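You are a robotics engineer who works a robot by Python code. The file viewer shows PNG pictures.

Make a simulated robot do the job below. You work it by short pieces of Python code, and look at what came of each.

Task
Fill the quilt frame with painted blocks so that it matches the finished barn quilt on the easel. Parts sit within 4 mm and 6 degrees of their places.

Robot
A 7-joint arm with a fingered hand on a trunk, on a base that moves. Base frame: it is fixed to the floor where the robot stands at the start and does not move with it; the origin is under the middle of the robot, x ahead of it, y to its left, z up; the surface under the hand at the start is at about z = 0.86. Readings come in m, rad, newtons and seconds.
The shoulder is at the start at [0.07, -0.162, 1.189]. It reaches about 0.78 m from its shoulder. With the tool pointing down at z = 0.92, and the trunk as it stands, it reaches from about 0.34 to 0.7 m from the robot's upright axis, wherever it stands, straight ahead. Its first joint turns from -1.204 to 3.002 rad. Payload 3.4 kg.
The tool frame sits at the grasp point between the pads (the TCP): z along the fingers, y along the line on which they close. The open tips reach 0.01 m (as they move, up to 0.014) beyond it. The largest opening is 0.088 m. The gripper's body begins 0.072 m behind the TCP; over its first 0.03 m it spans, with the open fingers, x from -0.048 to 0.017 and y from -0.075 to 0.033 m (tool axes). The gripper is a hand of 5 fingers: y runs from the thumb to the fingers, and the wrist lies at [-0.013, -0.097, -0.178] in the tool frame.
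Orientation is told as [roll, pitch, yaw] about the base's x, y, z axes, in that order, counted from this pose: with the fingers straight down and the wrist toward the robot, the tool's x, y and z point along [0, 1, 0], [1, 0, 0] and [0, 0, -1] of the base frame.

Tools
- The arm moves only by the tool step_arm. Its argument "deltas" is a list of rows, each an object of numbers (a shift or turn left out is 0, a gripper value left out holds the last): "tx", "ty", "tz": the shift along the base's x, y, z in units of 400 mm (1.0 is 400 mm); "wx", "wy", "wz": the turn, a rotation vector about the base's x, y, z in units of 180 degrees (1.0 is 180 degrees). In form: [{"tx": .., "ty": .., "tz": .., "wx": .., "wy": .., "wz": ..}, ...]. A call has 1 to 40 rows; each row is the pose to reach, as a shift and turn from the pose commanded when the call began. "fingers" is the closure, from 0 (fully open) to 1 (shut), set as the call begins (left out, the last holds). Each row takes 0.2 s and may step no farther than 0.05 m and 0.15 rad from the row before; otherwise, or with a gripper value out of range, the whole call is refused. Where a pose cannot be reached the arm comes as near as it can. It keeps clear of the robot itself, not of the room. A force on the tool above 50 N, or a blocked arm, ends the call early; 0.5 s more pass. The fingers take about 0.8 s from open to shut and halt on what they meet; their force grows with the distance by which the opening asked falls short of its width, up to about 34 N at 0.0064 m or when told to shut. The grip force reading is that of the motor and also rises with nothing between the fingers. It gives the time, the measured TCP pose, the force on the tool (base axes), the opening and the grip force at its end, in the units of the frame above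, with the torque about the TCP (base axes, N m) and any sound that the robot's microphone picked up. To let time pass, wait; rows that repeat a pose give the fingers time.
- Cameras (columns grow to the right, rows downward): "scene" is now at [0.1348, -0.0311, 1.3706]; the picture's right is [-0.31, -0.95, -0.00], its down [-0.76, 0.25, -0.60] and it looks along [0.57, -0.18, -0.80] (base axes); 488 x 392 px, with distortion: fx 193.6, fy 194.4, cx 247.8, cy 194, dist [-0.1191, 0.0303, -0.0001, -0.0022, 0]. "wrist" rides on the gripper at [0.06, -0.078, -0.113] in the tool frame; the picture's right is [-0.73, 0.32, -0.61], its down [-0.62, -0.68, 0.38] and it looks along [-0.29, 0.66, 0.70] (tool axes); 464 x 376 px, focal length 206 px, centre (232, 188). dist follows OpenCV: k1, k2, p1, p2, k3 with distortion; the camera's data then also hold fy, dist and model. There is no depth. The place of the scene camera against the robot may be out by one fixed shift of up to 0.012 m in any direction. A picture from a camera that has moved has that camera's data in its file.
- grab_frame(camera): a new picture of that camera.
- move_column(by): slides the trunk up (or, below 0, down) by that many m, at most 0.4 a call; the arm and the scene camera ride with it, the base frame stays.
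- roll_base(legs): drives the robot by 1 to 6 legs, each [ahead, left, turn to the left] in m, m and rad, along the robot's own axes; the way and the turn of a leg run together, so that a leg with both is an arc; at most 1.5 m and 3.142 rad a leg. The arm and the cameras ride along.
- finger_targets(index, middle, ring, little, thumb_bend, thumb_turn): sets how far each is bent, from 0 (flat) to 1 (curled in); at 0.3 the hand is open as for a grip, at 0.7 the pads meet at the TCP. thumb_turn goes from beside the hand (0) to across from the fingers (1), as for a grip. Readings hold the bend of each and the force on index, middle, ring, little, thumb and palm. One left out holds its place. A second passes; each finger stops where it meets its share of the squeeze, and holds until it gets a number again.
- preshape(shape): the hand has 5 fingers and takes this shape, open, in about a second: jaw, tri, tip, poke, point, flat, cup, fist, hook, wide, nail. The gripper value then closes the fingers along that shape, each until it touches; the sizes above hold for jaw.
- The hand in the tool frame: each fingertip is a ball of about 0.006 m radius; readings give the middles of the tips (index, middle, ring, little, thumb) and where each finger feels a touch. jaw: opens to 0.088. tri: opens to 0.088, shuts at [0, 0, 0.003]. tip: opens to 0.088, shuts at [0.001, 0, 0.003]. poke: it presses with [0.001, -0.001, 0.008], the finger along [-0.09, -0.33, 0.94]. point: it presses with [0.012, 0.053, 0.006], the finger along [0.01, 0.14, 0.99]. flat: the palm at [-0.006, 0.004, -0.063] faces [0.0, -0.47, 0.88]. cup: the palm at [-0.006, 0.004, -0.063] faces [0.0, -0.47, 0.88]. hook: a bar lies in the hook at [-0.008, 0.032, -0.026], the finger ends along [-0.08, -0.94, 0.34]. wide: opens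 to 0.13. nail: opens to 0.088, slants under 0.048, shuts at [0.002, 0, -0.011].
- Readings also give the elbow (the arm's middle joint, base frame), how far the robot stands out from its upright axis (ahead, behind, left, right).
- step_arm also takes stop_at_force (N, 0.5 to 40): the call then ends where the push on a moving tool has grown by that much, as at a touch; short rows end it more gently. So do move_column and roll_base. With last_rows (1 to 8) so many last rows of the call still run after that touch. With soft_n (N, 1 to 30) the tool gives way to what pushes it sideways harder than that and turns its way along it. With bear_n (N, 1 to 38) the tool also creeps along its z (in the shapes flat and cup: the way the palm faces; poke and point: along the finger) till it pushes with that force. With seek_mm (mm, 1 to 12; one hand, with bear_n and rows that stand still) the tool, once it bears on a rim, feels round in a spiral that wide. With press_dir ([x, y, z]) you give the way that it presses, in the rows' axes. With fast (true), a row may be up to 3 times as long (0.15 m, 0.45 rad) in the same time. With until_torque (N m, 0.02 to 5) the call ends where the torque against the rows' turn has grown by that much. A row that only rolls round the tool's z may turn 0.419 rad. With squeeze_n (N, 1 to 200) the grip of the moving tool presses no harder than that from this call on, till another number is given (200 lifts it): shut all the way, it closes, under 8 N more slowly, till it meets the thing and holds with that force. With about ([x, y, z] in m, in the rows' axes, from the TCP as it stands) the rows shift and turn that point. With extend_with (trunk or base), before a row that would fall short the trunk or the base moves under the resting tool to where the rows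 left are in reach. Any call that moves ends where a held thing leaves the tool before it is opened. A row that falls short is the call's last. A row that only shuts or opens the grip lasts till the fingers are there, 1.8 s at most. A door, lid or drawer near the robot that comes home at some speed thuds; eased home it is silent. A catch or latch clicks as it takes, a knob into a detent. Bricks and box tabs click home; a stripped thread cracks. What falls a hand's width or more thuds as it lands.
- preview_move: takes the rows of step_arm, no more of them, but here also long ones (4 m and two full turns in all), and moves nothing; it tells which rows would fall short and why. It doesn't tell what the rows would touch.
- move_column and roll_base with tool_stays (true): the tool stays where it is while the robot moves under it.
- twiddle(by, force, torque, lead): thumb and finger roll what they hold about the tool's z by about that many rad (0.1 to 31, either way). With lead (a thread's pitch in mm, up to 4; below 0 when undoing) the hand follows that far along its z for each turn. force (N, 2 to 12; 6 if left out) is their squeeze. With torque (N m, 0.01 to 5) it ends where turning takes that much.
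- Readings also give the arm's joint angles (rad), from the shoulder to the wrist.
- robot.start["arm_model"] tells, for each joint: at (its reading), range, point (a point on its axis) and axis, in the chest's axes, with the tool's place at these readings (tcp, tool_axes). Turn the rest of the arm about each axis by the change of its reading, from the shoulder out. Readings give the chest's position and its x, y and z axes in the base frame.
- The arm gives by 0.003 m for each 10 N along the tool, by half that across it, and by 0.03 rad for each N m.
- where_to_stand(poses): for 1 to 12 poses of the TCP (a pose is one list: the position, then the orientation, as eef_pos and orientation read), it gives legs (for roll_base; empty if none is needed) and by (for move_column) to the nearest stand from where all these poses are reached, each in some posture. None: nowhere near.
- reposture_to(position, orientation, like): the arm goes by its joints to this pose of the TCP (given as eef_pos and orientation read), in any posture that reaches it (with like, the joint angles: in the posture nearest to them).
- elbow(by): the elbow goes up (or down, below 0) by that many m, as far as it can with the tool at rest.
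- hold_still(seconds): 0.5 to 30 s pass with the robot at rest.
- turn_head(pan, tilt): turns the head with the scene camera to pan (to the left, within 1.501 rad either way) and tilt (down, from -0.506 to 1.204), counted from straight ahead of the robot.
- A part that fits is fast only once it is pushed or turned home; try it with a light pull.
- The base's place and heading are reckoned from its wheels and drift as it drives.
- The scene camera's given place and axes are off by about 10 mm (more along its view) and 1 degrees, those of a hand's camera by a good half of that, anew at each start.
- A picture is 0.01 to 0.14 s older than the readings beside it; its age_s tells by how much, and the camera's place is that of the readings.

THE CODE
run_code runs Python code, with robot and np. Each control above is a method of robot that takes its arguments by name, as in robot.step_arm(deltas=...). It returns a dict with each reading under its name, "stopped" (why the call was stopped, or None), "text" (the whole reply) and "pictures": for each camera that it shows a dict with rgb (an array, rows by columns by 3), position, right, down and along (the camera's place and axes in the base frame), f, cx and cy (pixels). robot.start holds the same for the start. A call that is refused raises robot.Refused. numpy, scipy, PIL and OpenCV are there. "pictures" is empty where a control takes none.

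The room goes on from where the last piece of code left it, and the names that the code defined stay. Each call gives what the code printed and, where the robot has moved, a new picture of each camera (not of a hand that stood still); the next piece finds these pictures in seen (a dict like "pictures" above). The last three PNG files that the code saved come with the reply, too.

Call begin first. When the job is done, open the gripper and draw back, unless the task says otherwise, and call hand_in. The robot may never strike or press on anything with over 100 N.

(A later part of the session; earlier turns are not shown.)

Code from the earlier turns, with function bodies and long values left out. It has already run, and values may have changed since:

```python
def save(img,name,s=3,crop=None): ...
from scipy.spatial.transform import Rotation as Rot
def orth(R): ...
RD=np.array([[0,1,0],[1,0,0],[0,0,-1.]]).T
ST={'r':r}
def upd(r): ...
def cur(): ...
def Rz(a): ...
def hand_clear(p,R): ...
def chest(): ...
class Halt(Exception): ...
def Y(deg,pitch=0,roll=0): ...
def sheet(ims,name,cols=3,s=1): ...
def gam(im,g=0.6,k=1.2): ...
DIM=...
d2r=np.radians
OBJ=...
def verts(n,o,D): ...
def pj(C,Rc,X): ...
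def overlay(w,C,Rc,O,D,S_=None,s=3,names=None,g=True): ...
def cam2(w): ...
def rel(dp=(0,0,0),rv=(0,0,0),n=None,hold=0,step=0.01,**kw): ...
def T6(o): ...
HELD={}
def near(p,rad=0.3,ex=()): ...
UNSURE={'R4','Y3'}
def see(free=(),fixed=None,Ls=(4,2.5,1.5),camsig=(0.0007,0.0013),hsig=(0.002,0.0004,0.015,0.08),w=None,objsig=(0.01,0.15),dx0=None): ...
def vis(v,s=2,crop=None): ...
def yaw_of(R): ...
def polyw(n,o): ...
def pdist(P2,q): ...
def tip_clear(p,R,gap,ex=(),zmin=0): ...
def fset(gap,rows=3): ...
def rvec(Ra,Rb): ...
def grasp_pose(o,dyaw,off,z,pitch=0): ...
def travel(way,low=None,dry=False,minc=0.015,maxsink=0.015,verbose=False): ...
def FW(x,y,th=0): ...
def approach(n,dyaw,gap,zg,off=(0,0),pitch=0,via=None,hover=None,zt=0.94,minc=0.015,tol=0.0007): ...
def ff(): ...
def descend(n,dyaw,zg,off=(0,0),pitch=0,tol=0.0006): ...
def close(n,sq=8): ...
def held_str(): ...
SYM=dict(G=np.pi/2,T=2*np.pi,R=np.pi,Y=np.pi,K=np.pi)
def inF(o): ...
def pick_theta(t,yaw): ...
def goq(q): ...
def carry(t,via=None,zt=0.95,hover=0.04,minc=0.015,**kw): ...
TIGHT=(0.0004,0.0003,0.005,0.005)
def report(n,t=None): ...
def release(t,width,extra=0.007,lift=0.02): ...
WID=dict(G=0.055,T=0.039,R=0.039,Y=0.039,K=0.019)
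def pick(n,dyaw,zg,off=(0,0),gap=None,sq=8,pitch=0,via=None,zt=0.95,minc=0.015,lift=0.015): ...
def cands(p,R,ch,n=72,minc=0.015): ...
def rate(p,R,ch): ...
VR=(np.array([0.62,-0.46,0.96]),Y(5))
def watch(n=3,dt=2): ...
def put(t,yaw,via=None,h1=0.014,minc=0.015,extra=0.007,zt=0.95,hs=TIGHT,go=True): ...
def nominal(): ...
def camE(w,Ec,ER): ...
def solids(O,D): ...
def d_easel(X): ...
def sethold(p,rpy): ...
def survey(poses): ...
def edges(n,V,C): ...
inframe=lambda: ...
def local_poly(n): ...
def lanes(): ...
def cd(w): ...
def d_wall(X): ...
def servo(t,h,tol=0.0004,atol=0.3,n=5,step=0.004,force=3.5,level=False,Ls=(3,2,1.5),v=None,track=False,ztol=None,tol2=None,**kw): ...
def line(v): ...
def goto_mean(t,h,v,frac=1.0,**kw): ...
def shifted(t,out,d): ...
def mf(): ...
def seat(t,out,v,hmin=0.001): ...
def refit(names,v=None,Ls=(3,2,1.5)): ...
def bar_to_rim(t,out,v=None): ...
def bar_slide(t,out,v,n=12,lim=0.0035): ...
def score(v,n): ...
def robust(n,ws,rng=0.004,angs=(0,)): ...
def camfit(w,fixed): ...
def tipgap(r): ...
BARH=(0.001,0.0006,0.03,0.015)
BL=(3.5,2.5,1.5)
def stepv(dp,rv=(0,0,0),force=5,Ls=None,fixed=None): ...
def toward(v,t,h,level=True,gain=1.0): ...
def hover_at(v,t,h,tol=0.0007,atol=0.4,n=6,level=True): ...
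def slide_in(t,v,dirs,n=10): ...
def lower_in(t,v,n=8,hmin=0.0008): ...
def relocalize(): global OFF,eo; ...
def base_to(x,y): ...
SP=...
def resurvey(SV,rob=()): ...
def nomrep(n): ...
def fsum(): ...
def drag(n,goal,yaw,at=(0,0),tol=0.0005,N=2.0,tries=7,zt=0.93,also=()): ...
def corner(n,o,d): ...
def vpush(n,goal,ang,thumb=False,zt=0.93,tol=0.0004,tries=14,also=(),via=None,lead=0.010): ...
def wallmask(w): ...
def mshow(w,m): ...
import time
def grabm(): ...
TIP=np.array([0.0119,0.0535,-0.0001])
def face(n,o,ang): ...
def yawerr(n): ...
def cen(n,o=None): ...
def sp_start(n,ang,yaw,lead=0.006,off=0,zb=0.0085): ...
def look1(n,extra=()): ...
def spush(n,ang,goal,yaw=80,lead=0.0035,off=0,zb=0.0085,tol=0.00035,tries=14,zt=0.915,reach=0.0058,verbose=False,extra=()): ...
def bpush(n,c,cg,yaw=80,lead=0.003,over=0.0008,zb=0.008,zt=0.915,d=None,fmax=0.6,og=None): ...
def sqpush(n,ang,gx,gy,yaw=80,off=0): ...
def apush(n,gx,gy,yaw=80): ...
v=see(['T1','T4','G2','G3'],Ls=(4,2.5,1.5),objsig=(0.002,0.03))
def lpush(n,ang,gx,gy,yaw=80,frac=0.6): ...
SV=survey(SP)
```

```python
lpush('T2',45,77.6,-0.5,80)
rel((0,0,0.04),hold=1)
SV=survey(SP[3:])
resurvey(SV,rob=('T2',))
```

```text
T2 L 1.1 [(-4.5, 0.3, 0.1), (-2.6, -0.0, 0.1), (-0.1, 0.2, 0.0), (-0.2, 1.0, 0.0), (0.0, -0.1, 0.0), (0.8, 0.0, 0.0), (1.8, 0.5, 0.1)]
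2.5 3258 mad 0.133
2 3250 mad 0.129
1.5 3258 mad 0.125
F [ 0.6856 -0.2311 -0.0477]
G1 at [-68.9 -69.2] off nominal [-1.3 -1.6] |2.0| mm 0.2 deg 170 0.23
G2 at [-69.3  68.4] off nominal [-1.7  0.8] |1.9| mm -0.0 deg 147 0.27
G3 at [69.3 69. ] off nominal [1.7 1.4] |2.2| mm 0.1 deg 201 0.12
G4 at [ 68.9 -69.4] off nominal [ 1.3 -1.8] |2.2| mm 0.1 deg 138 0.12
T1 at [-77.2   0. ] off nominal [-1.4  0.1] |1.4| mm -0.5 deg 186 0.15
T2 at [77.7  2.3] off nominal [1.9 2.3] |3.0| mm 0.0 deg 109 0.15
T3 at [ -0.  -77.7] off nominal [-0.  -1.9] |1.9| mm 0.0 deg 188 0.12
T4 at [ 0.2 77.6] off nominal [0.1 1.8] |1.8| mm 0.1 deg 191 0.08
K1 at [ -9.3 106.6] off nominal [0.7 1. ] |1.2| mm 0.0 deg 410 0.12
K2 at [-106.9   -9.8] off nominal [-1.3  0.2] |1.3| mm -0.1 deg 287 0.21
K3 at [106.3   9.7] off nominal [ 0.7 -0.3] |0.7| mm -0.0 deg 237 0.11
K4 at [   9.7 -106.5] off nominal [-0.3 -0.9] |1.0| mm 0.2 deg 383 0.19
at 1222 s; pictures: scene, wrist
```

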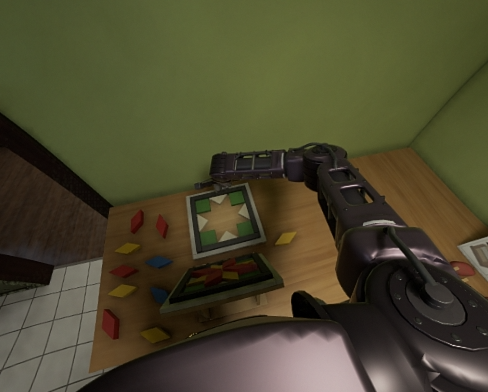

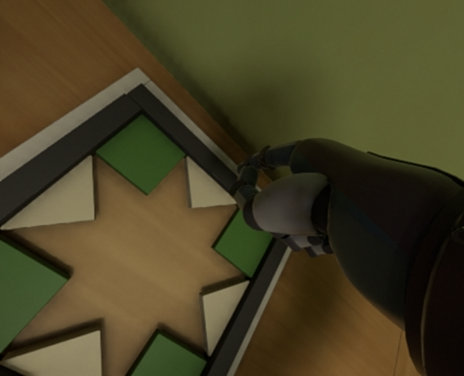

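```python
def lpush(n,ang,gx,gy,yaw=80,frac=0.6,over=-0.0001):
    og=FW(gx/1000,gy/1000,np.degrees(inF(OBJ[n])[2]-yawerr(n))); c,nn=face(n,OBJ[n],ang); cg,d=face(n,og,ang)
    cn=c+d*((cg-c)@d); bpush(n,c,cn+(cg-cn)*frac,yaw,d=d,og=og,over=over,fmax=1.2,lead=0.0045)
lpush('T2',-45,77.6,0.3,80,frac=0.3,over=-0.0015)
rel((0,0,0.04),hold=1)
SV=survey(SP[3:])
resurvey(SV,rob=('T2',))
```

```text
T2 L 1.3 [(-4.6, -0.4, 0.0), (-2.5, 0.4, 0.0), (-0.4, 0.0, 0.1), (-0.5, 0.5, 0.1), (-0.1, 0.0, 0.1)]
2.5 3260 mad 0.135
2 3245 mad 0.132
1.5 3242 mad 0.127
F [ 0.6853 -0.2313 -0.0467]
G1 at [-68.9 -69.2] off nominal [-1.3 -1.6] |2.1| mm 0.2 deg 172 0.23
G2 at [-69.3  68.4] off nominal [-1.7  0.8] |1.9| mm 0.0 deg 147 0.26
G3 at [69.3 69. ] off nominal [1.7 1.4] |2.2| mm 0.1 deg 201 0.13
G4 at [ 68.9 -69.3] off nominal [ 1.3 -1.7] |2.2| mm 0.1 deg 138 0.15
T1 at [-77.2   0.1] off nominal [-1.4  0.1] |1.4| mm -0.5 deg 180 0.14
T2 at [77.7  0.2] off nominal [1.9 0.2] |1.9| mm 0.1 deg 109 0.14
T3 at [ -0.  -77.6] off nominal [-0.  -1.8] |1.8| mm 0.0 deg 189 0.13
T4 at [ 0.1 77.7] off nominal [0.1 1.9] |1.9| mm 0.1 deg 192 0.1
K1 at [ -9.4 106.6] off nominal [0.6 1. ] |1.2| mm 0.0 deg 406 0.13
K2 at [-106.9   -9.8] off nominal [-1.3  0.2] |1.3| mm -0.1 deg 276 0.23
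K3 at [106.3   9.7] off nominal [ 0.7 -0.3] |0.7| mm -0.0 deg 237 0.1
K4 at [   9.7 -106.5] off nominal [-0.3 -0.9] |1.0| mm 0.1 deg 382 0.19
at 1245 s; pictures: scene, wrist
```

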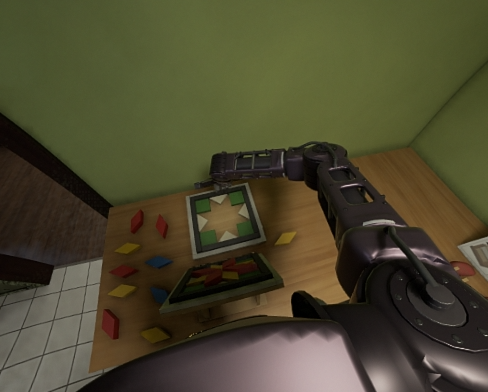

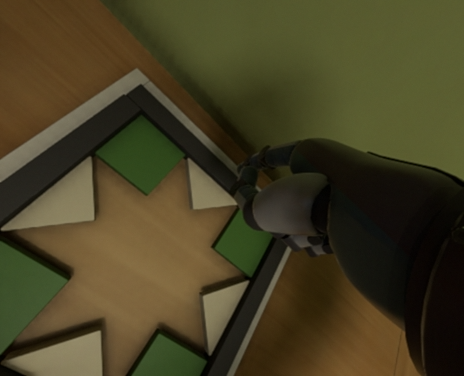

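```python
t0=time.time()
def rs(p,R,ch):
    hc=min(hand_clear(p,R)); 
    if hc<0.005: return 'hand %.3f'%hc
    o=rate(p,R,ch); return ('%.2f'%max(x[0] for x in o)) if all(o) else '-'
CH=[(0.219,-0.188,1.365),(0.219,-0.09,1.365),(0.165,0.0,1.365),(0.165,0.15,1.365)]
for n in ['Y1','Y2','Y3','Y4','R1','R2','R3','R4']:
    for dy in (67.5,-67.5,112.5,-112.5):
        p,R=grasp_pose(OBJ[n],dy,(0,0),0.880,-0.08); yw=np.degrees(yaw_of(R))
        if -120<yw<-50: continue
        print(n,dy,'yaw %.0f'%yw,[rs(p,R,ch) for ch in CH])
print(time.time()-t0)
```

```text
Y1 67.5 yaw 156 ['-', '-', '-', '-']
Y1 -67.5 yaw 21 ['-', '-', '-', '0.02']
Y1 112.5 yaw -159 ['-', '-', '-', '-']
Y1 -112.5 yaw -24 ['-', '-', '-', '0.53']
Y2 67.5 yaw 156 ['-', '-', '-', '0.11']
Y2 -67.5 yaw 21 ['-', '-', '-', '0.44']
Y2 112.5 yaw -159 ['-', '-', '-', '-']
Y2 -112.5 yaw -24 ['-', '-', '-', '-']
Y3 67.5 yaw 134 ['hand -0.012', 'hand -0.012', 'hand -0.012', 'hand -0.012']
Y3 -67.5 yaw -2 ['-', '-', '0.73', '0.63']
Y3 112.5 yaw 178 ['-', '-', '1.47', '0.78']
Y3 -112.5 yaw -46 ['-', '-', '-', '-']
Y4 67.5 yaw -11 ['hand 0.002', 'hand 0.002', 'hand 0.002', 'hand 0.002']
Y4 -67.5 yaw -146 ['0.46', '-', '0.73', '-']
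Y4 112.5 yaw 34 ['0.00', '0.00', '0.00', '-']
Y4 -112.5 yaw 169 ['0.19', '0.45', '-', '-']
R1 67.5 yaw 43 ['-', '-', '-', '0.17']
R1 112.5 yaw 88 ['-', '-', '-', '-']
R1 -112.5 yaw -137 ['hand -0.036', 'hand -0.036', 'hand -0.036', 'hand -0.036']
R2 67.5 yaw 69 ['-', '0.09', '0.11', '0.28']
R2 112.5 yaw 114 ['-', '-', '-', '-']
R3 67.5 yaw 148 ['-', '-', '-', '0.97']
R3 -67.5 yaw 13 ['-', '-', '-', '0.24']
R3 112.5 yaw -167 ['-', '-', '-', '-']
R3 -112.5 yaw -32 ['-', '-', '-', '-']
R4 67.5 yaw 72 ['-', '-', '-', '0.74']
R4 112.5 yaw 118 ['-', '-', '-', '0.43']
0.29755616188049316
at 1245 s; pictures: none, as the robot has not moved
```

```python
for a in (22.5,112.5,202.5,292.5,-22.5,67.5,157.5,247.5):
    t=FW(0.053*np.cos(d2r(a)),0.053*np.sin(d2r(a)),a)
    for dy in (67.5,-67.5,112.5,-112.5):
        p,R=grasp_pose(t,dy,(0,0),0.892,-0.08); yw=np.degrees(yaw_of(R))
        if -160<yw<-20: continue
        print(a,dy,'yaw %.0f'%yw,[rs(p,R,ch) for ch in CH[:3]],np.round(hand_clear(p,R),3))
```

```text
22.5 67.5 yaw 87 ['0.00', '0.00', '-'] [0.152 0.055]
22.5 112.5 yaw 132 ['hand -0.019', 'hand -0.019', 'hand -0.019'] [ 0.156 -0.019]
112.5 67.5 yaw 177 ['-', '-', '-'] [0.085 0.028]
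112.5 -67.5 yaw 42 ['0.00', '0.02', '0.48'] [0.047 0.137]
112.5 -112.5 yaw -3 ['0.49', '0.30', '0.28'] [0.05  0.143]
202.5 -67.5 yaw 132 ['0.00', '0.05', '-'] [0.064 0.078]
202.5 -112.5 yaw 87 ['0.00', '0.00', '0.12'] [0.078 0.152]
292.5 67.5 yaw -3 ['0.01', '0.00', '0.02'] [0.087 0.1  ]
292.5 112.5 yaw 42 ['0.00', '0.00', '0.20'] [0.084 0.095]
292.5 -112.5 yaw 177 ['hand -0.014', 'hand -0.014', 'hand -0.014'] [ 0.125 -0.014]
-22.5 67.5 yaw 42 ['0.00', '0.01', '0.18'] [0.109 0.066]
-22.5 112.5 yaw 87 ['0.00', '0.00', '-'] [0.159 0.054]
67.5 67.5 yaw 132 ['-', '-', '-'] [0.128 0.01 ]
67.5 -67.5 yaw -3 ['0.08', '0.00', '0.00'] [0.086 0.102]
67.5 112.5 yaw 177 ['hand -0.012', 'hand -0.012', 'hand -0.012'] [ 0.123 -0.012]
157.5 -67.5 yaw 87 ['0.00', '0.00', '0.06'] [0.066 0.153]
157.5 -112.5 yaw 42 ['0.09', '0.12', '0.71'] [0.022 0.165]
247.5 -67.5 yaw 177 ['-', '-', '-'] [0.086 0.027]
247.5 112.5 yaw -3 ['0.29', '0.25', '0.30'] [0.052 0.141]
247.5 -112.5 yaw 132 ['0.09', '0.45', '-'] [0.09  0.049]
at 1245 s; pictures: none, as the robot has not moved
```

```python
CH=[(0.165,y,1.335) for y in (0.0,0.03,0.06,0.09,0.12,0.15,0.18)]
for n,dy in [('Y1',-67.5),('Y2',-67.5),('Y2',67.5),('Y3',-67.5),('R1',67.5),('R2',67.5),('R3',-67.5),('R4',67.5),('R4',112.5)]:
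    p,R=grasp_pose(OBJ[n],dy,(0,0),0.880,-0.08); print(n,dy,'yaw %.0f'%np.degrees(yaw_of(R)),[rs(p,R,ch) for ch in CH])
for a in (22.5,112.5,202.5,292.5,-22.5,67.5,157.5,247.5):
    t=FW(0.053*np.cos(d2r(a)),0.053*np.sin(d2r(a)),a)
    for dy in (67.5,-67.5,112.5,-112.5):
        p,R=grasp_pose(t,dy,(0,0),0.892,-0.08); yw=np.degrees(yaw_of(R))
        if -160<yw<-20 or yw>170: continue
        print(a,dy,'yaw %.0f'%yw,[rs(p,R,ch) for ch in CH])
```

```text
Y1 -67.5 yaw 21 ['1.70', '0.44', '0.17', '0.04', '0.00', '0.02', '0.01']
Y2 -67.5 yaw 21 ['-', '-', '-', '1.05', '0.82', '0.63', '0.42']
Y2 67.5 yaw 156 ['-', '-', '-', '0.51', '0.20', '0.04', '0.00']
Y3 -67.5 yaw -2 ['-', '0.61', '0.58', '-', '-', '-', '-']
R1 67.5 yaw 43 ['-', '-', '0.50', '0.31', '0.23', '0.21', '0.19']
R2 67.5 yaw 69 ['0.05', '0.08', '0.10', '0.12', '0.20', '0.27', '0.38']
R3 -67.5 yaw 13 ['-', '1.42', '0.68', '0.38', '0.22', '0.23', '0.26']
R4 67.5 yaw 72 ['-', '-', '1.83', '1.62', '0.63', '0.75', '0.90']
R4 112.5 yaw 118 ['-', '0.93', '0.61', '0.45', '0.42', '0.44', '0.49']
22.5 67.5 yaw 87 ['-', '-', '-', '-', '-', '-', '-']
22.5 112.5 yaw 132 ['hand -0.019', 'hand -0.019', 'hand -0.019', 'hand -0.019', 'hand -0.019', 'hand -0.019', 'hand -0.019']
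112.5 -67.5 yaw 42 ['0.44', '0.45', '0.42', '0.52', '0.42', '0.39', '0.30']
112.5 -112.5 yaw -3 ['0.29', '0.33', '0.39', '0.48', '0.59', '0.66', '0.79']
202.5 -67.5 yaw 132 ['-', '-', '-', '-', '-', '-', '-']
202.5 -112.5 yaw 87 ['0.10', '0.30', '0.48', '1.23', '-', '-', '-']
292.5 67.5 yaw -3 ['0.04', '0.10', '0.20', '0.36', '0.15', '0.05', '0.11']
292.5 112.5 yaw 42 ['0.13', '0.27', '0.15', '0.28', '-', '-', '-']
-22.5 67.5 yaw 42 ['0.16', '0.23', '0.08', '0.46', '-', '-', '-']
-22.5 112.5 yaw 87 ['-', '-', '-', '-', '-', '-', '-']
67.5 67.5 yaw 132 ['-', '-', '-', '-', '-', '-', '-']
67.5 -67.5 yaw -3 ['0.01', '0.03', '0.05', '0.08', '0.15', '0.25', '0.37']
157.5 -67.5 yaw 87 ['0.07', '0.18', '0.33', '0.45', '0.88', '-', '-']
157.5 -112.5 yaw 42 ['0.56', '0.65', '0.69', '0.74', '0.52', '0.60', '0.52']
247.5 112.5 yaw -3 ['0.34', '0.42', '0.56', '0.74', '0.47', '0.31', '0.26']
247.5 -112.5 yaw 132 ['-', '-', '-', '-', '-', '-', '-']
at 1245 s; pictures: none, as the robot has not moved
```

```python
print(WID,SYM,TIGHT,BARH,BL,VR)
travel([(np.array([0.69,-0.28,0.97]),Y(60,-0.08))])
upd(robot.preshape(shape='tip')); fset(0.05); print(ST['r']['fingertips'])
v=approach('Y4',112.5,0.050,0.8782,pitch=-0.08,via=[(np.array([0.62,-0.42,0.96]),Y(34,-0.08))],zt=0.95)
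save(vis(v,2),'v.png',1); print(OBJ['Y4'],v['info'])
```

```text
{'G': 0.055, 'T': 0.039, 'R': 0.039, 'Y': 0.039, 'K': 0.019} {'G': 1.5707963267948966, 'T': 6.283185307179586, 'R': 3.141592653589793, 'Y': 3.141592653589793, 'K': 3.141592653589793} (0.0004, 0.0003, 0.005, 0.005) (0.001, 0.0006, 0.03, 0.015) (3.5, 2.5, 1.5) (array([ 0.62, -0.46,  0.96]), array([[-0.0872,  0.9962,  0.    ],
       [ 0.9962,  0.0872,  0.    ],
       [ 0.    ,  0.    , -1.    ]]))
[[0.0003, 0.0313, 0.005], [-0.0082, -0.004, -0.0391], [-0.0213, -0.0057, -0.0456], [-0.0305, -0.0065, -0.0524], [0.0001, -0.0309, 0.0027]]
 appr Y4 (93, 0.16, 0.82) [  0.2  -0.3 -56.5] [-0.05  0.06  0.07]
 appr Y4 (78, 0.13, 0.79) [ 0.1 -0.   1.5] [-0.14  0.03  0.16]
 appr Y4 (78, 0.14, 0.85) [ 0.2  0.1 -0.4] [ 0.34  0.   -0.08]
[ 0.5336 -0.4279 -1.3683] {'T2': (30, 0.41, 0.8), 'F': (91, 0.2, 1.0), 'G2': (27, 0.32, 0.85), 'G1': (20, 0.44, 1.0), 'T3': (16, 0.23, 0.94), 'K4': (53, 0.22, 0.92), 'T1': (13, 0.25, 0.85), 'K2': (81, 0.14, 0.99), 'Y4': (78, 0.14, 0.85), 'G4': (24, 0.27, 0.92)}
at 1262 s; pictures: scene, wrist, v.png
```

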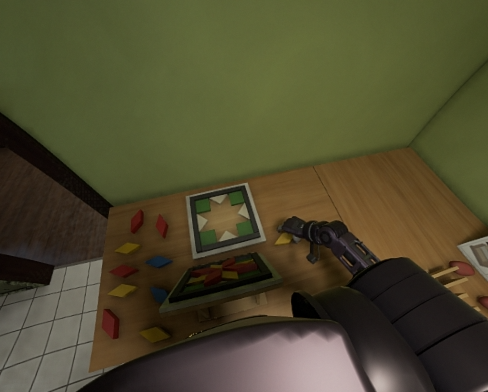

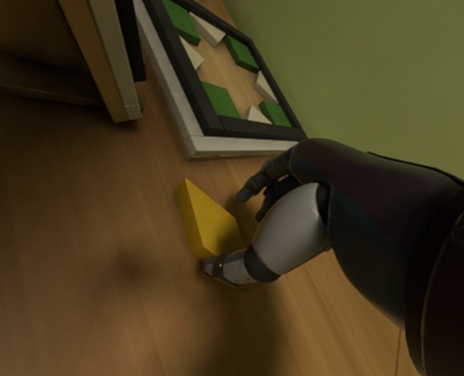

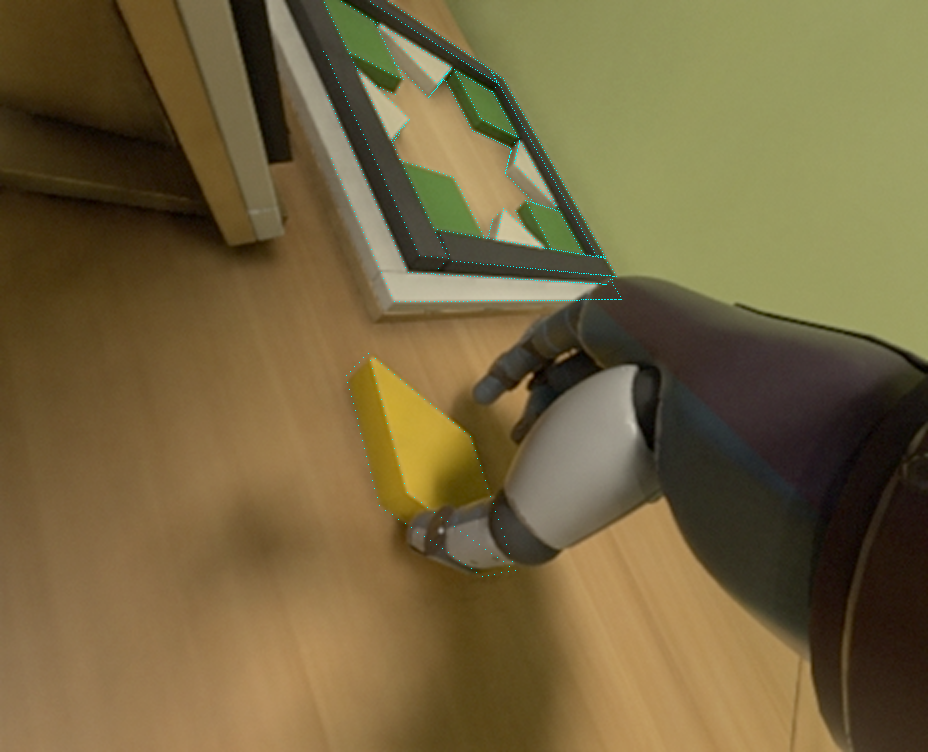

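```python
for g in (0.043,0.039,0.036,0.05):
    fset(g); ft=np.array(ST['r']['fingertips']); print(g,ft[0],ft[4],'level pitch',round(-(ft[0,2]-ft[4,2])/(ft[0,1]-ft[4,1]),3),ST['r']['opening'])
```

```text
0.043 [0.     0.0269 0.003 ] [ 0.0005 -0.0269  0.0029] level pitch -0.002 0.0424
0.039 [-0.0002  0.0257  0.0029] [ 0.0002 -0.0257  0.0032] level pitch 0.006 0.039
0.036 [-0.0002  0.0245  0.0035] [-0.0005 -0.0256  0.0021] level pitch -0.028 0.0362
0.05 [0.0005 0.0291 0.003 ] [-0.0004 -0.0312  0.0026] level pitch -0.007 0.0477
at 1266 s; pictures: scene, wrist
```

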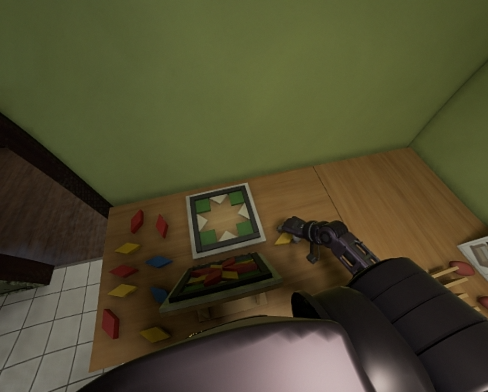

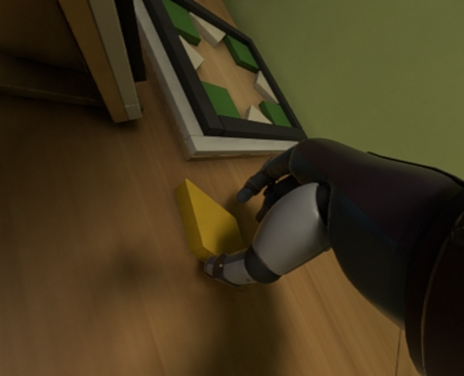

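```python
def grip(n,dyaw,zg,off=(0,0),pitch=-0.02,sq=8,lift=0.015):
    v=see([n],Ls=(3,2,1.5)); OBJ[n]=v['O'][n]
    descend(n,dyaw,zg,off,pitch); v=close(n,sq); print(' held0',held_str()); a=vis(v,3,(120,120,340,330))
    ft=np.array(ST['r']['fingertips'])[[0,4]]@v['R'].T+v['p']; print(' tips over table',((ft[:,2]-DIM['zt'])*1000).round(1),'in block',(((ft[:,:2]-OBJ[n][:2])@Rz(OBJ[n][2])[:2,:2])*1000).round(1).tolist())
    if ff()[2]<2: raise Halt('no grip')
    rel((0,0,lift),step=0.005,hold=2); v=see(hsig=(0.002,0.0004,0.02,0.08))
    H0=dict(HELD); HELD['p'],HELD['R']=v['h']; print(' held1',held_str(),v['info'].get(n),ff())
    d=np.linalg.norm(HELD['p']-H0['p']); da=np.linalg.norm(rvec(HELD['R'],H0['R']))
    if d<0.0012 and da<0.025: HELD['p']=(HELD['p']+2*H0['p'])/3; HELD['R']=orth(HELD['R']+2*H0['R'])
    else: print(' ** shifted in hand',d,da)
    save(np.hstack([a,vis(v,3,(120,120,340,330))]),'pick.png',1)
grip('Y4',112.5,0.8778)
watch(3,1.5);
```

```text
down None [ 0.5334 -0.4274  0.8783] [0.  0.  0.1] [0.0, 0.1, 0.1] [-0.3 -0.2]
 down None [ 0.5341 -0.4278  0.8781] [0.  0.1 0. ] [-0.6, -0.4, -0.2] [-0.1 -0. ]
 down None [ 0.5327 -0.4286  0.8782] [0.1 0.  0. ] [-0.9, 0.6, 0.1] [0. 0.]
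 closed 0.0337 0.0332 8.2 [7.2 0.  7.2] [-0.7, -0.1, -0.8] moved [-0.1 -0.3] -0.0 (62, 0.13, 0.81) [[0.0, 0.0196, 0.0032], None, None, None, [0.0004, -0.019, 0.0034]]
 held0 p=[-0.1  0.2 19. ] rpy=[  -0.9   -0.2 -112.6]
 tips over table [16.8 16.2] in block [[-8.7, 19.8], [9.4, -21.7]]
 held1 p=[ 0.  -0.  19.2] rpy=[  -0.3   -0.4 -110.9] (62, 0.07, 0.97) [7.6 0.1 7.6]
 ** shifted in hand 0.00026461082771014655 0.032373901286339775
  watch [ 0.6  0.  19.3] [  -1.2    0.2 -111.8] [7.5 0.1 7.4] 0.035 (66, 0.06, 0.97)
  watch [ 0.6  0.  19.3] [  -1.2    0.3 -111.8] [7.5 0.1 7.5] 0.035 (65, 0.07, 0.98)
  watch [ 0.6  0.2 19.5] [  -1.2    0.4 -111.7] [7.6 0.  7.5] 0.035 (65, 0.07, 0.97)
at 1277 s; pictures: scene, wrist, pick.png
```

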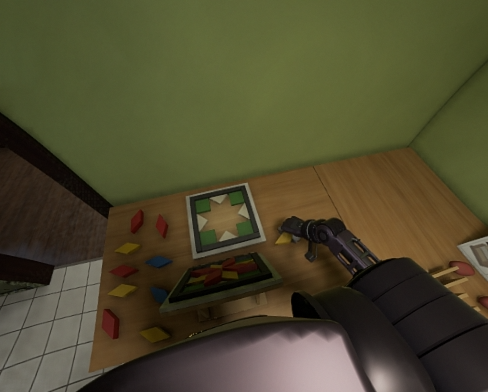

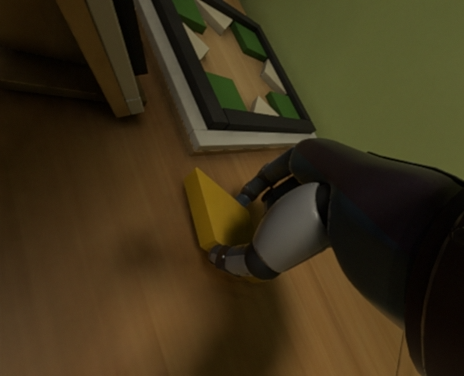

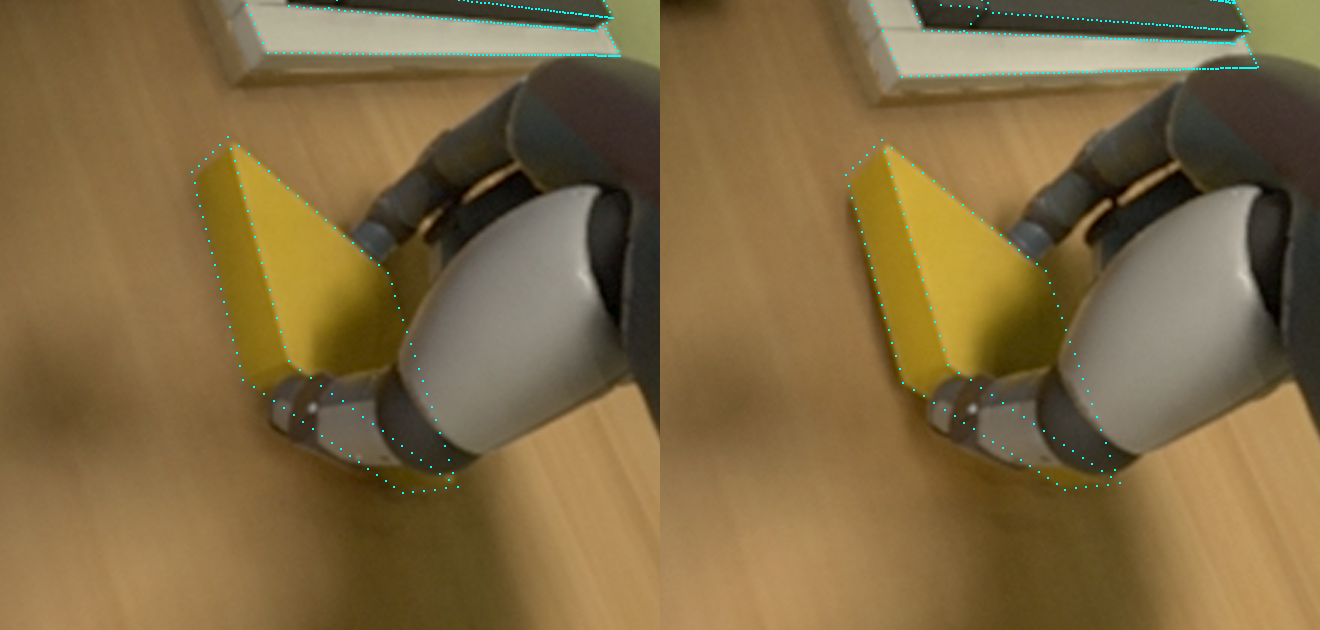

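```python
sethold((0.4,0.1,19.3),(-1.0,0.1,-111.7))
DH=(0.0007,0.0004,0.012,0.012)
def slot(a,r): return FW(r/1000*np.cos(d2r(a)),r/1000*np.sin(d2r(a)),a)
def tipsz(v):
    ft=np.array(ST['r']['fingertips'])[[0,4]]@v['R'].T+v['p']; out=[]
    for q in ft:
        top=max([DIM['h'+m[0]] for m in inframe() if m!=HELD.get('n') and pdist(polyw(m,OBJ[m]),q[:2])<0.009]+[0])
        out.append(float(round((q[2]-0.006-DIM['ff']-top)*1000,1)))
    return out
def gaps(v):
    """least plan-view distance from the held block (top and bottom rings) to each neighbour"""
    n=HELD['n']; V=verts(n,v['O'][n],DIM); out={}
    for m in inframe():
        if m==n: continue
        P=polyw(m,OBJ[m]); g=min(min(pdist(P,q[:2]) for q in V[:4]),min(pdist(V[:4,:2],q) for q in P))
        if g<0.006: out[m]=float(round(g*1000,1))
    return out
def dstat(v): print('   tips clear',tipsz(v),'gaps',gaps(v),'h %.1f'%((T6(v['O'][HELD['n']])[0][2]-DIM['ff'])*1000))
A=202.5; t=pick_theta(slot(A,53.9),132); ST['t']=t; out=np.array([np.cos(d2r(A)+OBJ['F'][2]),np.sin(d2r(A)+OBJ['F'][2])])
carry(shifted(t,out,-0.004),via=[(np.array([0.62,-0.42,0.955]),Y(50,-0.02)),(np.array([0.65,-0.32,0.955]),Y(100,-0.02))],zt=0.945,hover=0.04)
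v=see(Ls=(5,3,1.5),hsig=(0.002,0.001,0.02,0.08)); print((v['h'][0]*1000).round(1),np.degrees(Rot.from_matrix(RD@v['h'][1]).as_euler('xyz')).round(1),v['info'],ff())
v=servo(shifted(t,out,-0.004),0.018,tol=0.0008,atol=0.5,step=0.012,hsig=DH); dstat(v)
save(vis(v,2),'v.png',1)
```

```text
Traceback (most recent call last):
  File "code125", line 20, in <module>
    carry(shifted(t,out,-0.004),via=[(np.array([0.62,-0.42,0.955]),Y(50,-0.02)),(np.array([0.65,-0.32,0.955]),Y(100,-0.02))],zt=0.945,hover=0.04)
    ~~~~~^^^^^^^^^^^^^^^^^^^^^^^^^^^^^^^^^^^^^^^^^^^^^^^^^^^^^^^^^^^^^^^^^^^^^^^^^^^^^^^^^^^^^^^^^^^^^^^^^^^^^^^^^^^^^^^^^^^^^^^^^^^^^^^^^^^^^^^^
  File "code48", line 12, in carry
    travel(way+(via or [])+[(np.r_[p[:2],max(zt,p[2]+hover)],R)],low=(p,R),minc=minc,**kw)
    ~~~~~~^^^^^^^^^^^^^^^^^^^^^^^^^^^^^^^^^^^^^^^^^^^^^^^^^^^^^^^^^^^^^^^^^^^^^^^^^^^^^^^^
  File "code38", line 53, in travel
    if r['stopped'] or np.linalg.norm(cur()[0]-s['p'])>0.008 or abs(qnow()-s['q']).max()>0.7: raise Halt(f"travel {r['stopped']} {qnow()} {s['q']}")
                                                                                              ^^^^^^^^^^^^^^^^^^^^^^^^^^^^^^^^^^^^^^^^^^^^^^^^^^^^^^
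Halt: travel the held thing left the tool; the commanded pose is now the measured one [-0.037  0.738 -0.127  1.827  1.134 -1.107 -0.696] [-0.0474  0.7224 -0.0993  1.8303  1.1309 -1.1225 -0.7066]
at 1280 s; pictures: scene, wrist
```

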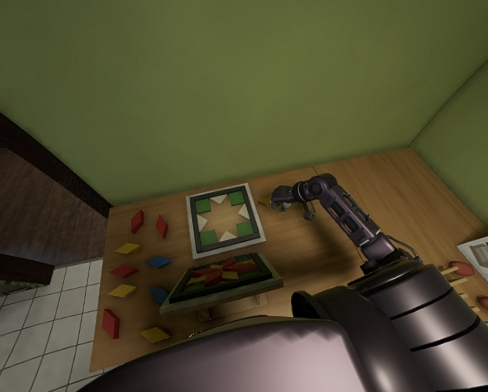

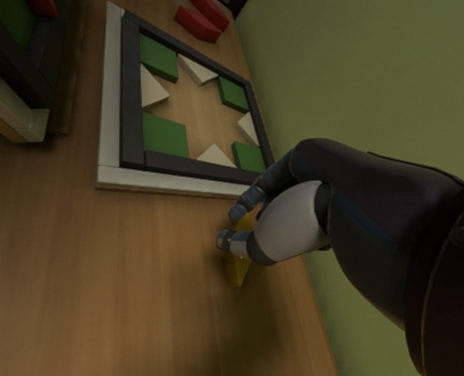

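```python
print(ST['r']['text'])
HELD.clear()
fset(0.05)
SV=survey([((0.66,-0.44,0.97),Y(45,0)),((0.68,-0.47,0.96),Y(80,-0.1))])
sheet([gam(w['rgb']) for w in SV],'sv.png',2,2)
```

```text
time: 1279.8
eef_pos: [0.6196, -0.4208, 0.9548]
orientation: [0.002, -0.02, 0.878]
force: [-0.3, -0.7, -0.9]
torque: [-0.01, -0.01, 0.0]
opening: 0.0124
finger_force: 0.1
shape: tip
bend: [0.63, 0.94, 0.95, 0.97, 0.65, 1.0]
finger forces: [0.1, 0.1, 0.1, 0.0, 0.1, 0.0]
fingertips: [[0.0002, 0.0126, 0.0027], [-0.0076, -0.0038, -0.0392], [-0.0214, -0.0059, -0.0474], [-0.0294, -0.0071, -0.0529], [0.0001, -0.0135, 0.0037]]
joint angles: [-0.037, 0.738, -0.127, 1.827, 1.134, -1.107, -0.696]
elbow: [0.3081, -0.5541, 1.1309]
trunk travel left (down, up): [-0.852, 0.088]
robot x, y, heading: [0.2164, -0.1878, -0.001]
stands out: [0.454, 0.261, 0.261, 0.441]
chest position: [0.2194, -0.188, 1.3661]
chest axes: [[1.0, -0.0018, -0.0001], [0.0018, 1.0, 0.002], [0.0001, -0.002, 1.0]]
head pan, tilt: [-0.3, 1.002]
stops so far: 1
stopped: the held thing left the tool; the commanded pose is now the measured one
at 1287 s; pictures: scene, wrist, sv.png
```

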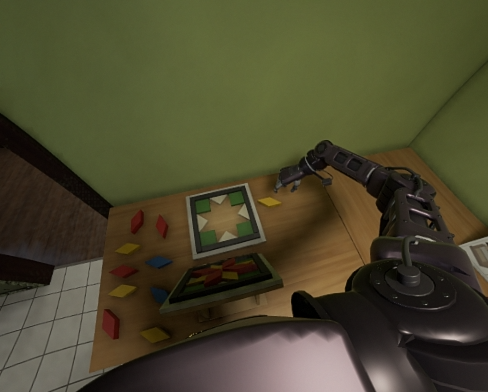

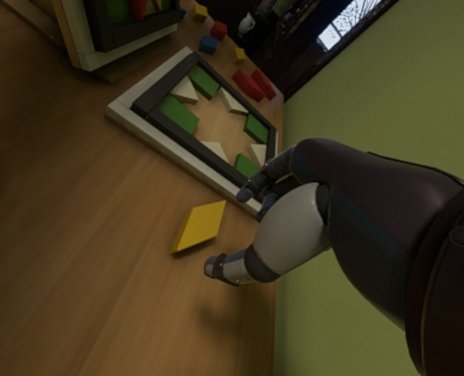

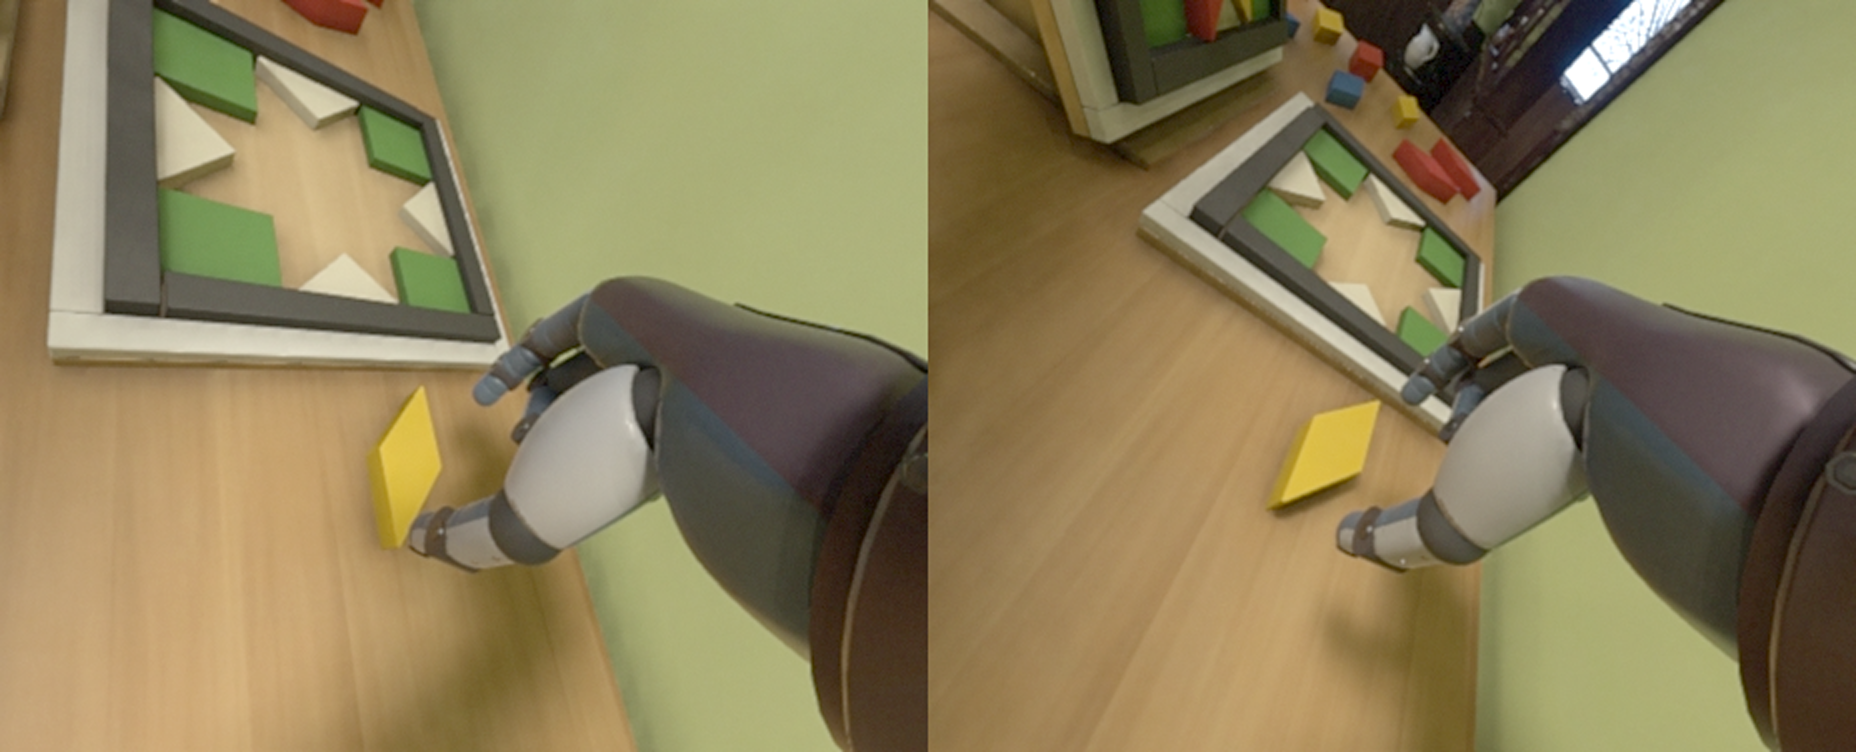

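```python
def onz(w,uv,z):
    C,Rc=cam2(w); f=lambda x:(pj(C,Rc,np.array([[x[0],x[1],z]]))[0][0]-uv)
    import scipy.optimize as so
    return so.least_squares(f,C[:2]+(Rc[:,2]*((z-C[2])/Rc[2,2]))[:2] if Rc[2,2]<-0.1 else C[:2]).x
UNSURE.add('Y4')
for w in SV: camfit(w,near(cur()[0],0.3))
P=[onz(SV[1],np.array(u)/2,DIM['zt']+0.0195) for u in [(452,402),(434,472),(350,503),(384,417)]]; print(np.round(P,4))
c=np.mean(P,0); d=P[0]-P[2]; OBJ['Y4']=np.r_[c,np.arctan2(d[1],d[0])]; print(OBJ['Y4'],np.linalg.norm(d))
robust('Y4',SV,0.003); UNSURE.discard('Y4'); print(OBJ['Y4'],np.degrees(OBJ['Y4'][2]),inF(OBJ['Y4']))
sheet([overlay(w,*cam2(w),OBJ,DIM,s=2) for w in SV],'sv.png',2)
for dy in (67.5,-67.5,112.5,-112.5):
    p,R=grasp_pose(OBJ['Y4'],dy,(0,0),0.875,-0.02); print(dy,'yaw %.0f'%np.degrees(yaw_of(R)),rs(p,R,chest()),tip_clear(p,R,0.05,['Y4']))
```

```text
[[ 0.7193 -0.3829]
 [ 0.7166 -0.4366]
 [ 0.6742 -0.4728]
 [ 0.6769 -0.4198]]
[ 0.6967 -0.428   1.1057] 0.10050723878570915
[ 0.6963 -0.4265  1.1218] 64.27689846893752 [ 0.0201 -0.1945  1.1686]
67.5 yaw 132 - [(0.0455, 'K4'), (0.0645, 'T3')]
-67.5 yaw -3 0.00 [(0.066, 'K4'), (0.085, 'G4')]
112.5 yaw 177 hand -0.006 [(0.0652, 'K4'), (0.0842, 'T3')]
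-112.5 yaw -48 0.20 [(0.0504, 'K4'), (0.0694, 'T3')]
at 1287 s; pictures: sv.png
```

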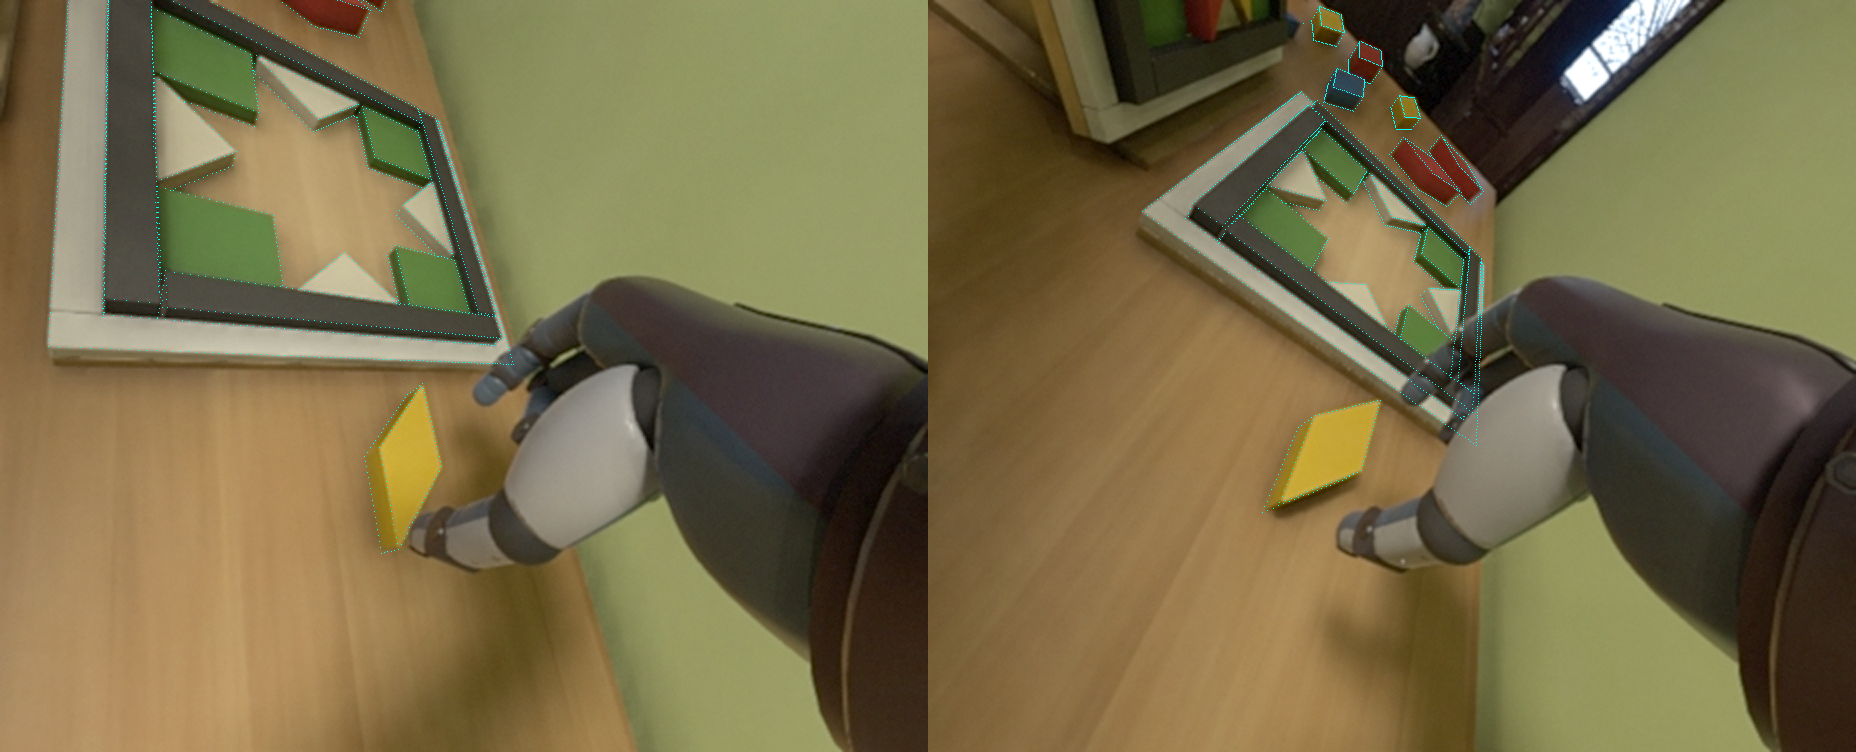

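```python
v=approach('Y4',-67.5,0.050,0.8747,pitch=-0.02,via=[(np.array([0.69,-0.45,0.95]),Y(30,-0.02))],zt=0.94)
grip('Y4',-67.5,0.8747,sq=6,lift=0.010)
def inhand(tag=''):
    v=see(hsig=(0.003,0.002,0.05,0.08),Ls=(4,2.5,1.5)); ft=np.array(ST['r']['fingertips'])[[0,4]]
    print('  inhand',tag,ST['r']['time'],(v['h'][0]*1000).round(1),np.degrees(Rot.from_matrix(RD@v['h'][1]).as_euler('xyz')).round(1),ff(),(ft*1000).round(1).tolist(),ST['r']['bend'],v['info'].get(HELD['n'])); return v
inhand()
for k in range(3):
    upd(robot.hold_still(seconds=4)); inhand('rest')
```

```text
appr Y4 (84, 0.12, 0.96) [  0.2   0.1 -46.4] [-0.27 -0.2  -0.27]
 appr Y4 (73, 0.29, 0.85) [-0.4  0.5  1. ] [0.04 0.05 0.44]
 appr Y4 (74, 0.27, 0.82) [-0.1 -0.7 -0.6] [0.09 0.09 0.14]
 down None [ 0.6947 -0.4262  0.8742] [0.1 0.  0. ] [0.0, 0.1, -1.2] [ 0.  -0.1]
 down None [ 0.696  -0.4266  0.8747] [0. 0. 0.] [0.8, -0.5, 0.1] [ 0.1 -0.1]
 closed 0.0338 0.0341 6.1 [5.4 0.  5.4] [-0.1, 0.7, -0.9] moved [ 0.1 -0.1] 0.5 (61, 0.16, 0.9) [[0.0, 0.0196, 0.0042], None, None, None, [0.0002, -0.0198, 0.002]]
 held0 p=[ 0.   0.1 15.6] rpy=[ 0.7  0.4 68.2]
 tips over table [13.1 13.3] in block [[9.2, -20.0], [-10.0, 22.0]]
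 held1 p=[ 0.3 -0.1 15.8] rpy=[ 1.4  0.2 68. ] (64, 0.14, 0.94) [5.4 0.1 5.3]
  inhand  1302.7 [ 0.3  0.3 16.4] [ 1.8  0.4 67.8] [5.4 0.1 5.3] [[1.2, 22.3, 2.8], [-1.0, -23.8, 2.0]] [0.54, 1.0, 1.0, 1.0, 0.54, 1.0] (62, 0.11, 0.95)
  inhand rest 1306.7 [ 0.2 -0.1 15.9] [ 1.7  1.1 67.4] [5.4 0.1 5.4] [[1.2, 22.3, 2.8], [-1.0, -23.8, 2.0]] [0.54, 1.0, 1.0, 1.0, 0.54, 1.0] (63, 0.12, 0.97)
  inhand rest 1310.7 [ 0.3  0.1 16.1] [ 1.8  1.2 67.3] [5.3 0.1 5.5] [[1.2, 22.3, 2.8], [-1.0, -23.8, 2.0]] [0.54, 1.0, 1.0, 1.0, 0.54, 1.0] (62, 0.13, 0.92)
  inhand rest 1314.7 [ 0.3  0.1 16.1] [ 1.7  1.  67.4] [5.4 0.  5.5] [[1.2, 22.3, 2.8], [-1.0, -23.8, 2.0]] [0.54, 1.0, 1.0, 1.0, 0.54, 1.0] (62, 0.13, 0.95)
at 1315 s; pictures: scene, wrist, pick.png
```

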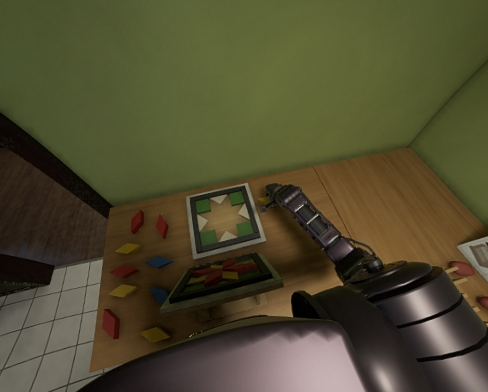

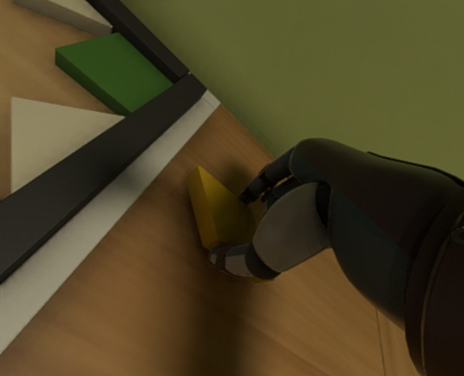

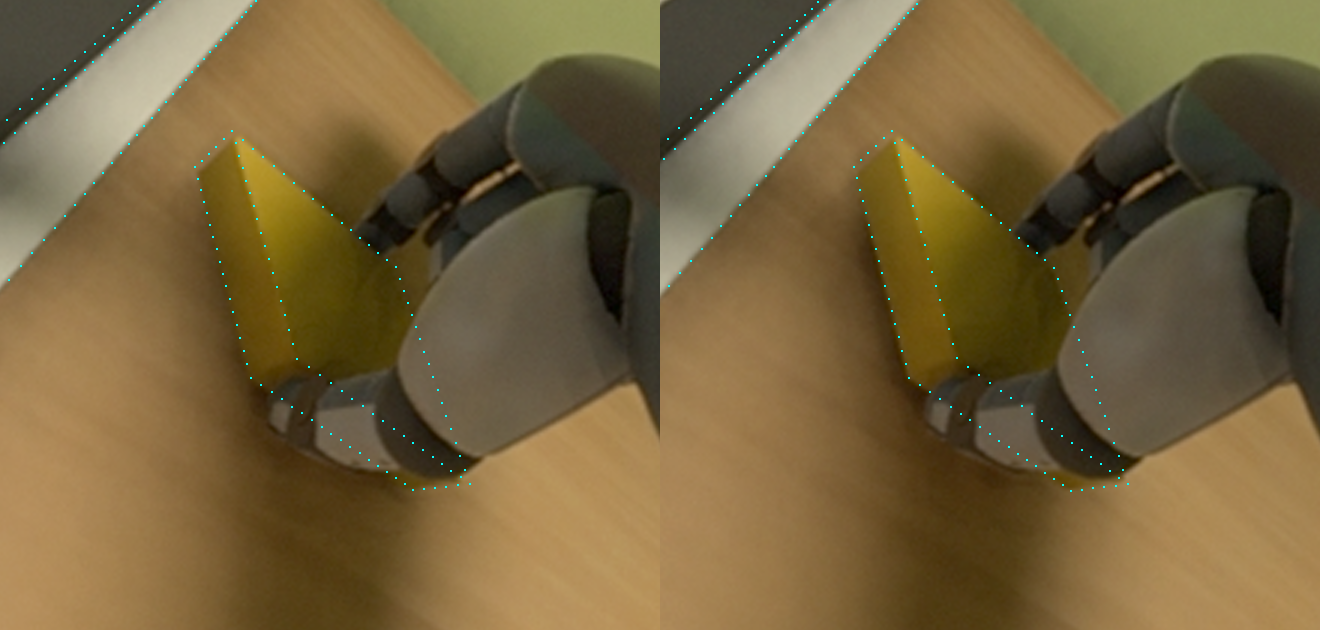

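```python
HELD['p'],HELD['R']=ST['v']['h']
rel((-0.01,-0.025,0.010),step=0.008,hold=1); inhand('rows')
for p,yw in [((0.65,-0.46,0.897),20),((0.70,-0.47,0.897),45),((0.63,-0.46,0.897),30),((0.68,-0.46,0.897),60)]:
    t0=ST['r']['time']; travel([(np.array(p),Y(yw,-0.02))],maxsink=0.008); print(ST['r']['time']-t0); v=inhand('travel')
```

```text
inhand rows 1315.9 [ 0.4  0.2 16.2] [ 1.8  0.8 67.7] [5.4 0.  5.5] [[1.2, 22.3, 2.8], [-1.0, -23.8, 2.0]] [0.54, 1.0, 1.0, 1.0, 0.54, 1.0] (66, 0.22, 0.94)
1.199999999999818
  inhand travel 1317.1 [ 0.1 -0.2 16.3] [ 0.3  0.3 67.9] [5.5 0.  5.5] [[0.6, 22.4, 2.8], [0.6, -24.6, 2.2]] [0.55, 1.0, 1.0, 1.0, 0.55, 1.0] (65, 0.05, 0.97)
2.900000000000091
  inhand travel 1320.0 [-0.1 -0.  16.4] [-0.4  0.7 67.8] [5.4 0.  5.3] [[0.6, 22.4, 2.8], [0.6, -24.6, 2.2]] [0.55, 1.0, 1.0, 1.0, 0.55, 1.0] (66, 0.06, 0.98)
2.099999999999909
  inhand travel 1322.1 [ 0.3 -0.1 16.6] [ 0.   0.2 67.6] [5.3 0.  5.3] [[0.6, 22.4, 2.8], [-0.1, -25.1, 3.1]] [0.55, 1.0, 1.0, 1.0, 0.54, 1.0] (67, 0.08, 0.99)
2.1000000000001364
  inhand travel 1324.2 [ 0.3 -0.1 16.4] [-0.5  0.4 67.6] [5.4 0.1 5.3] [[0.6, 22.4, 2.8], [-0.1, -25.1, 3.1]] [0.55, 1.0, 1.0, 1.0, 0.54, 1.0] (66, 0.06, 0.98)
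at 1324 s; pictures: scene, wrist
```

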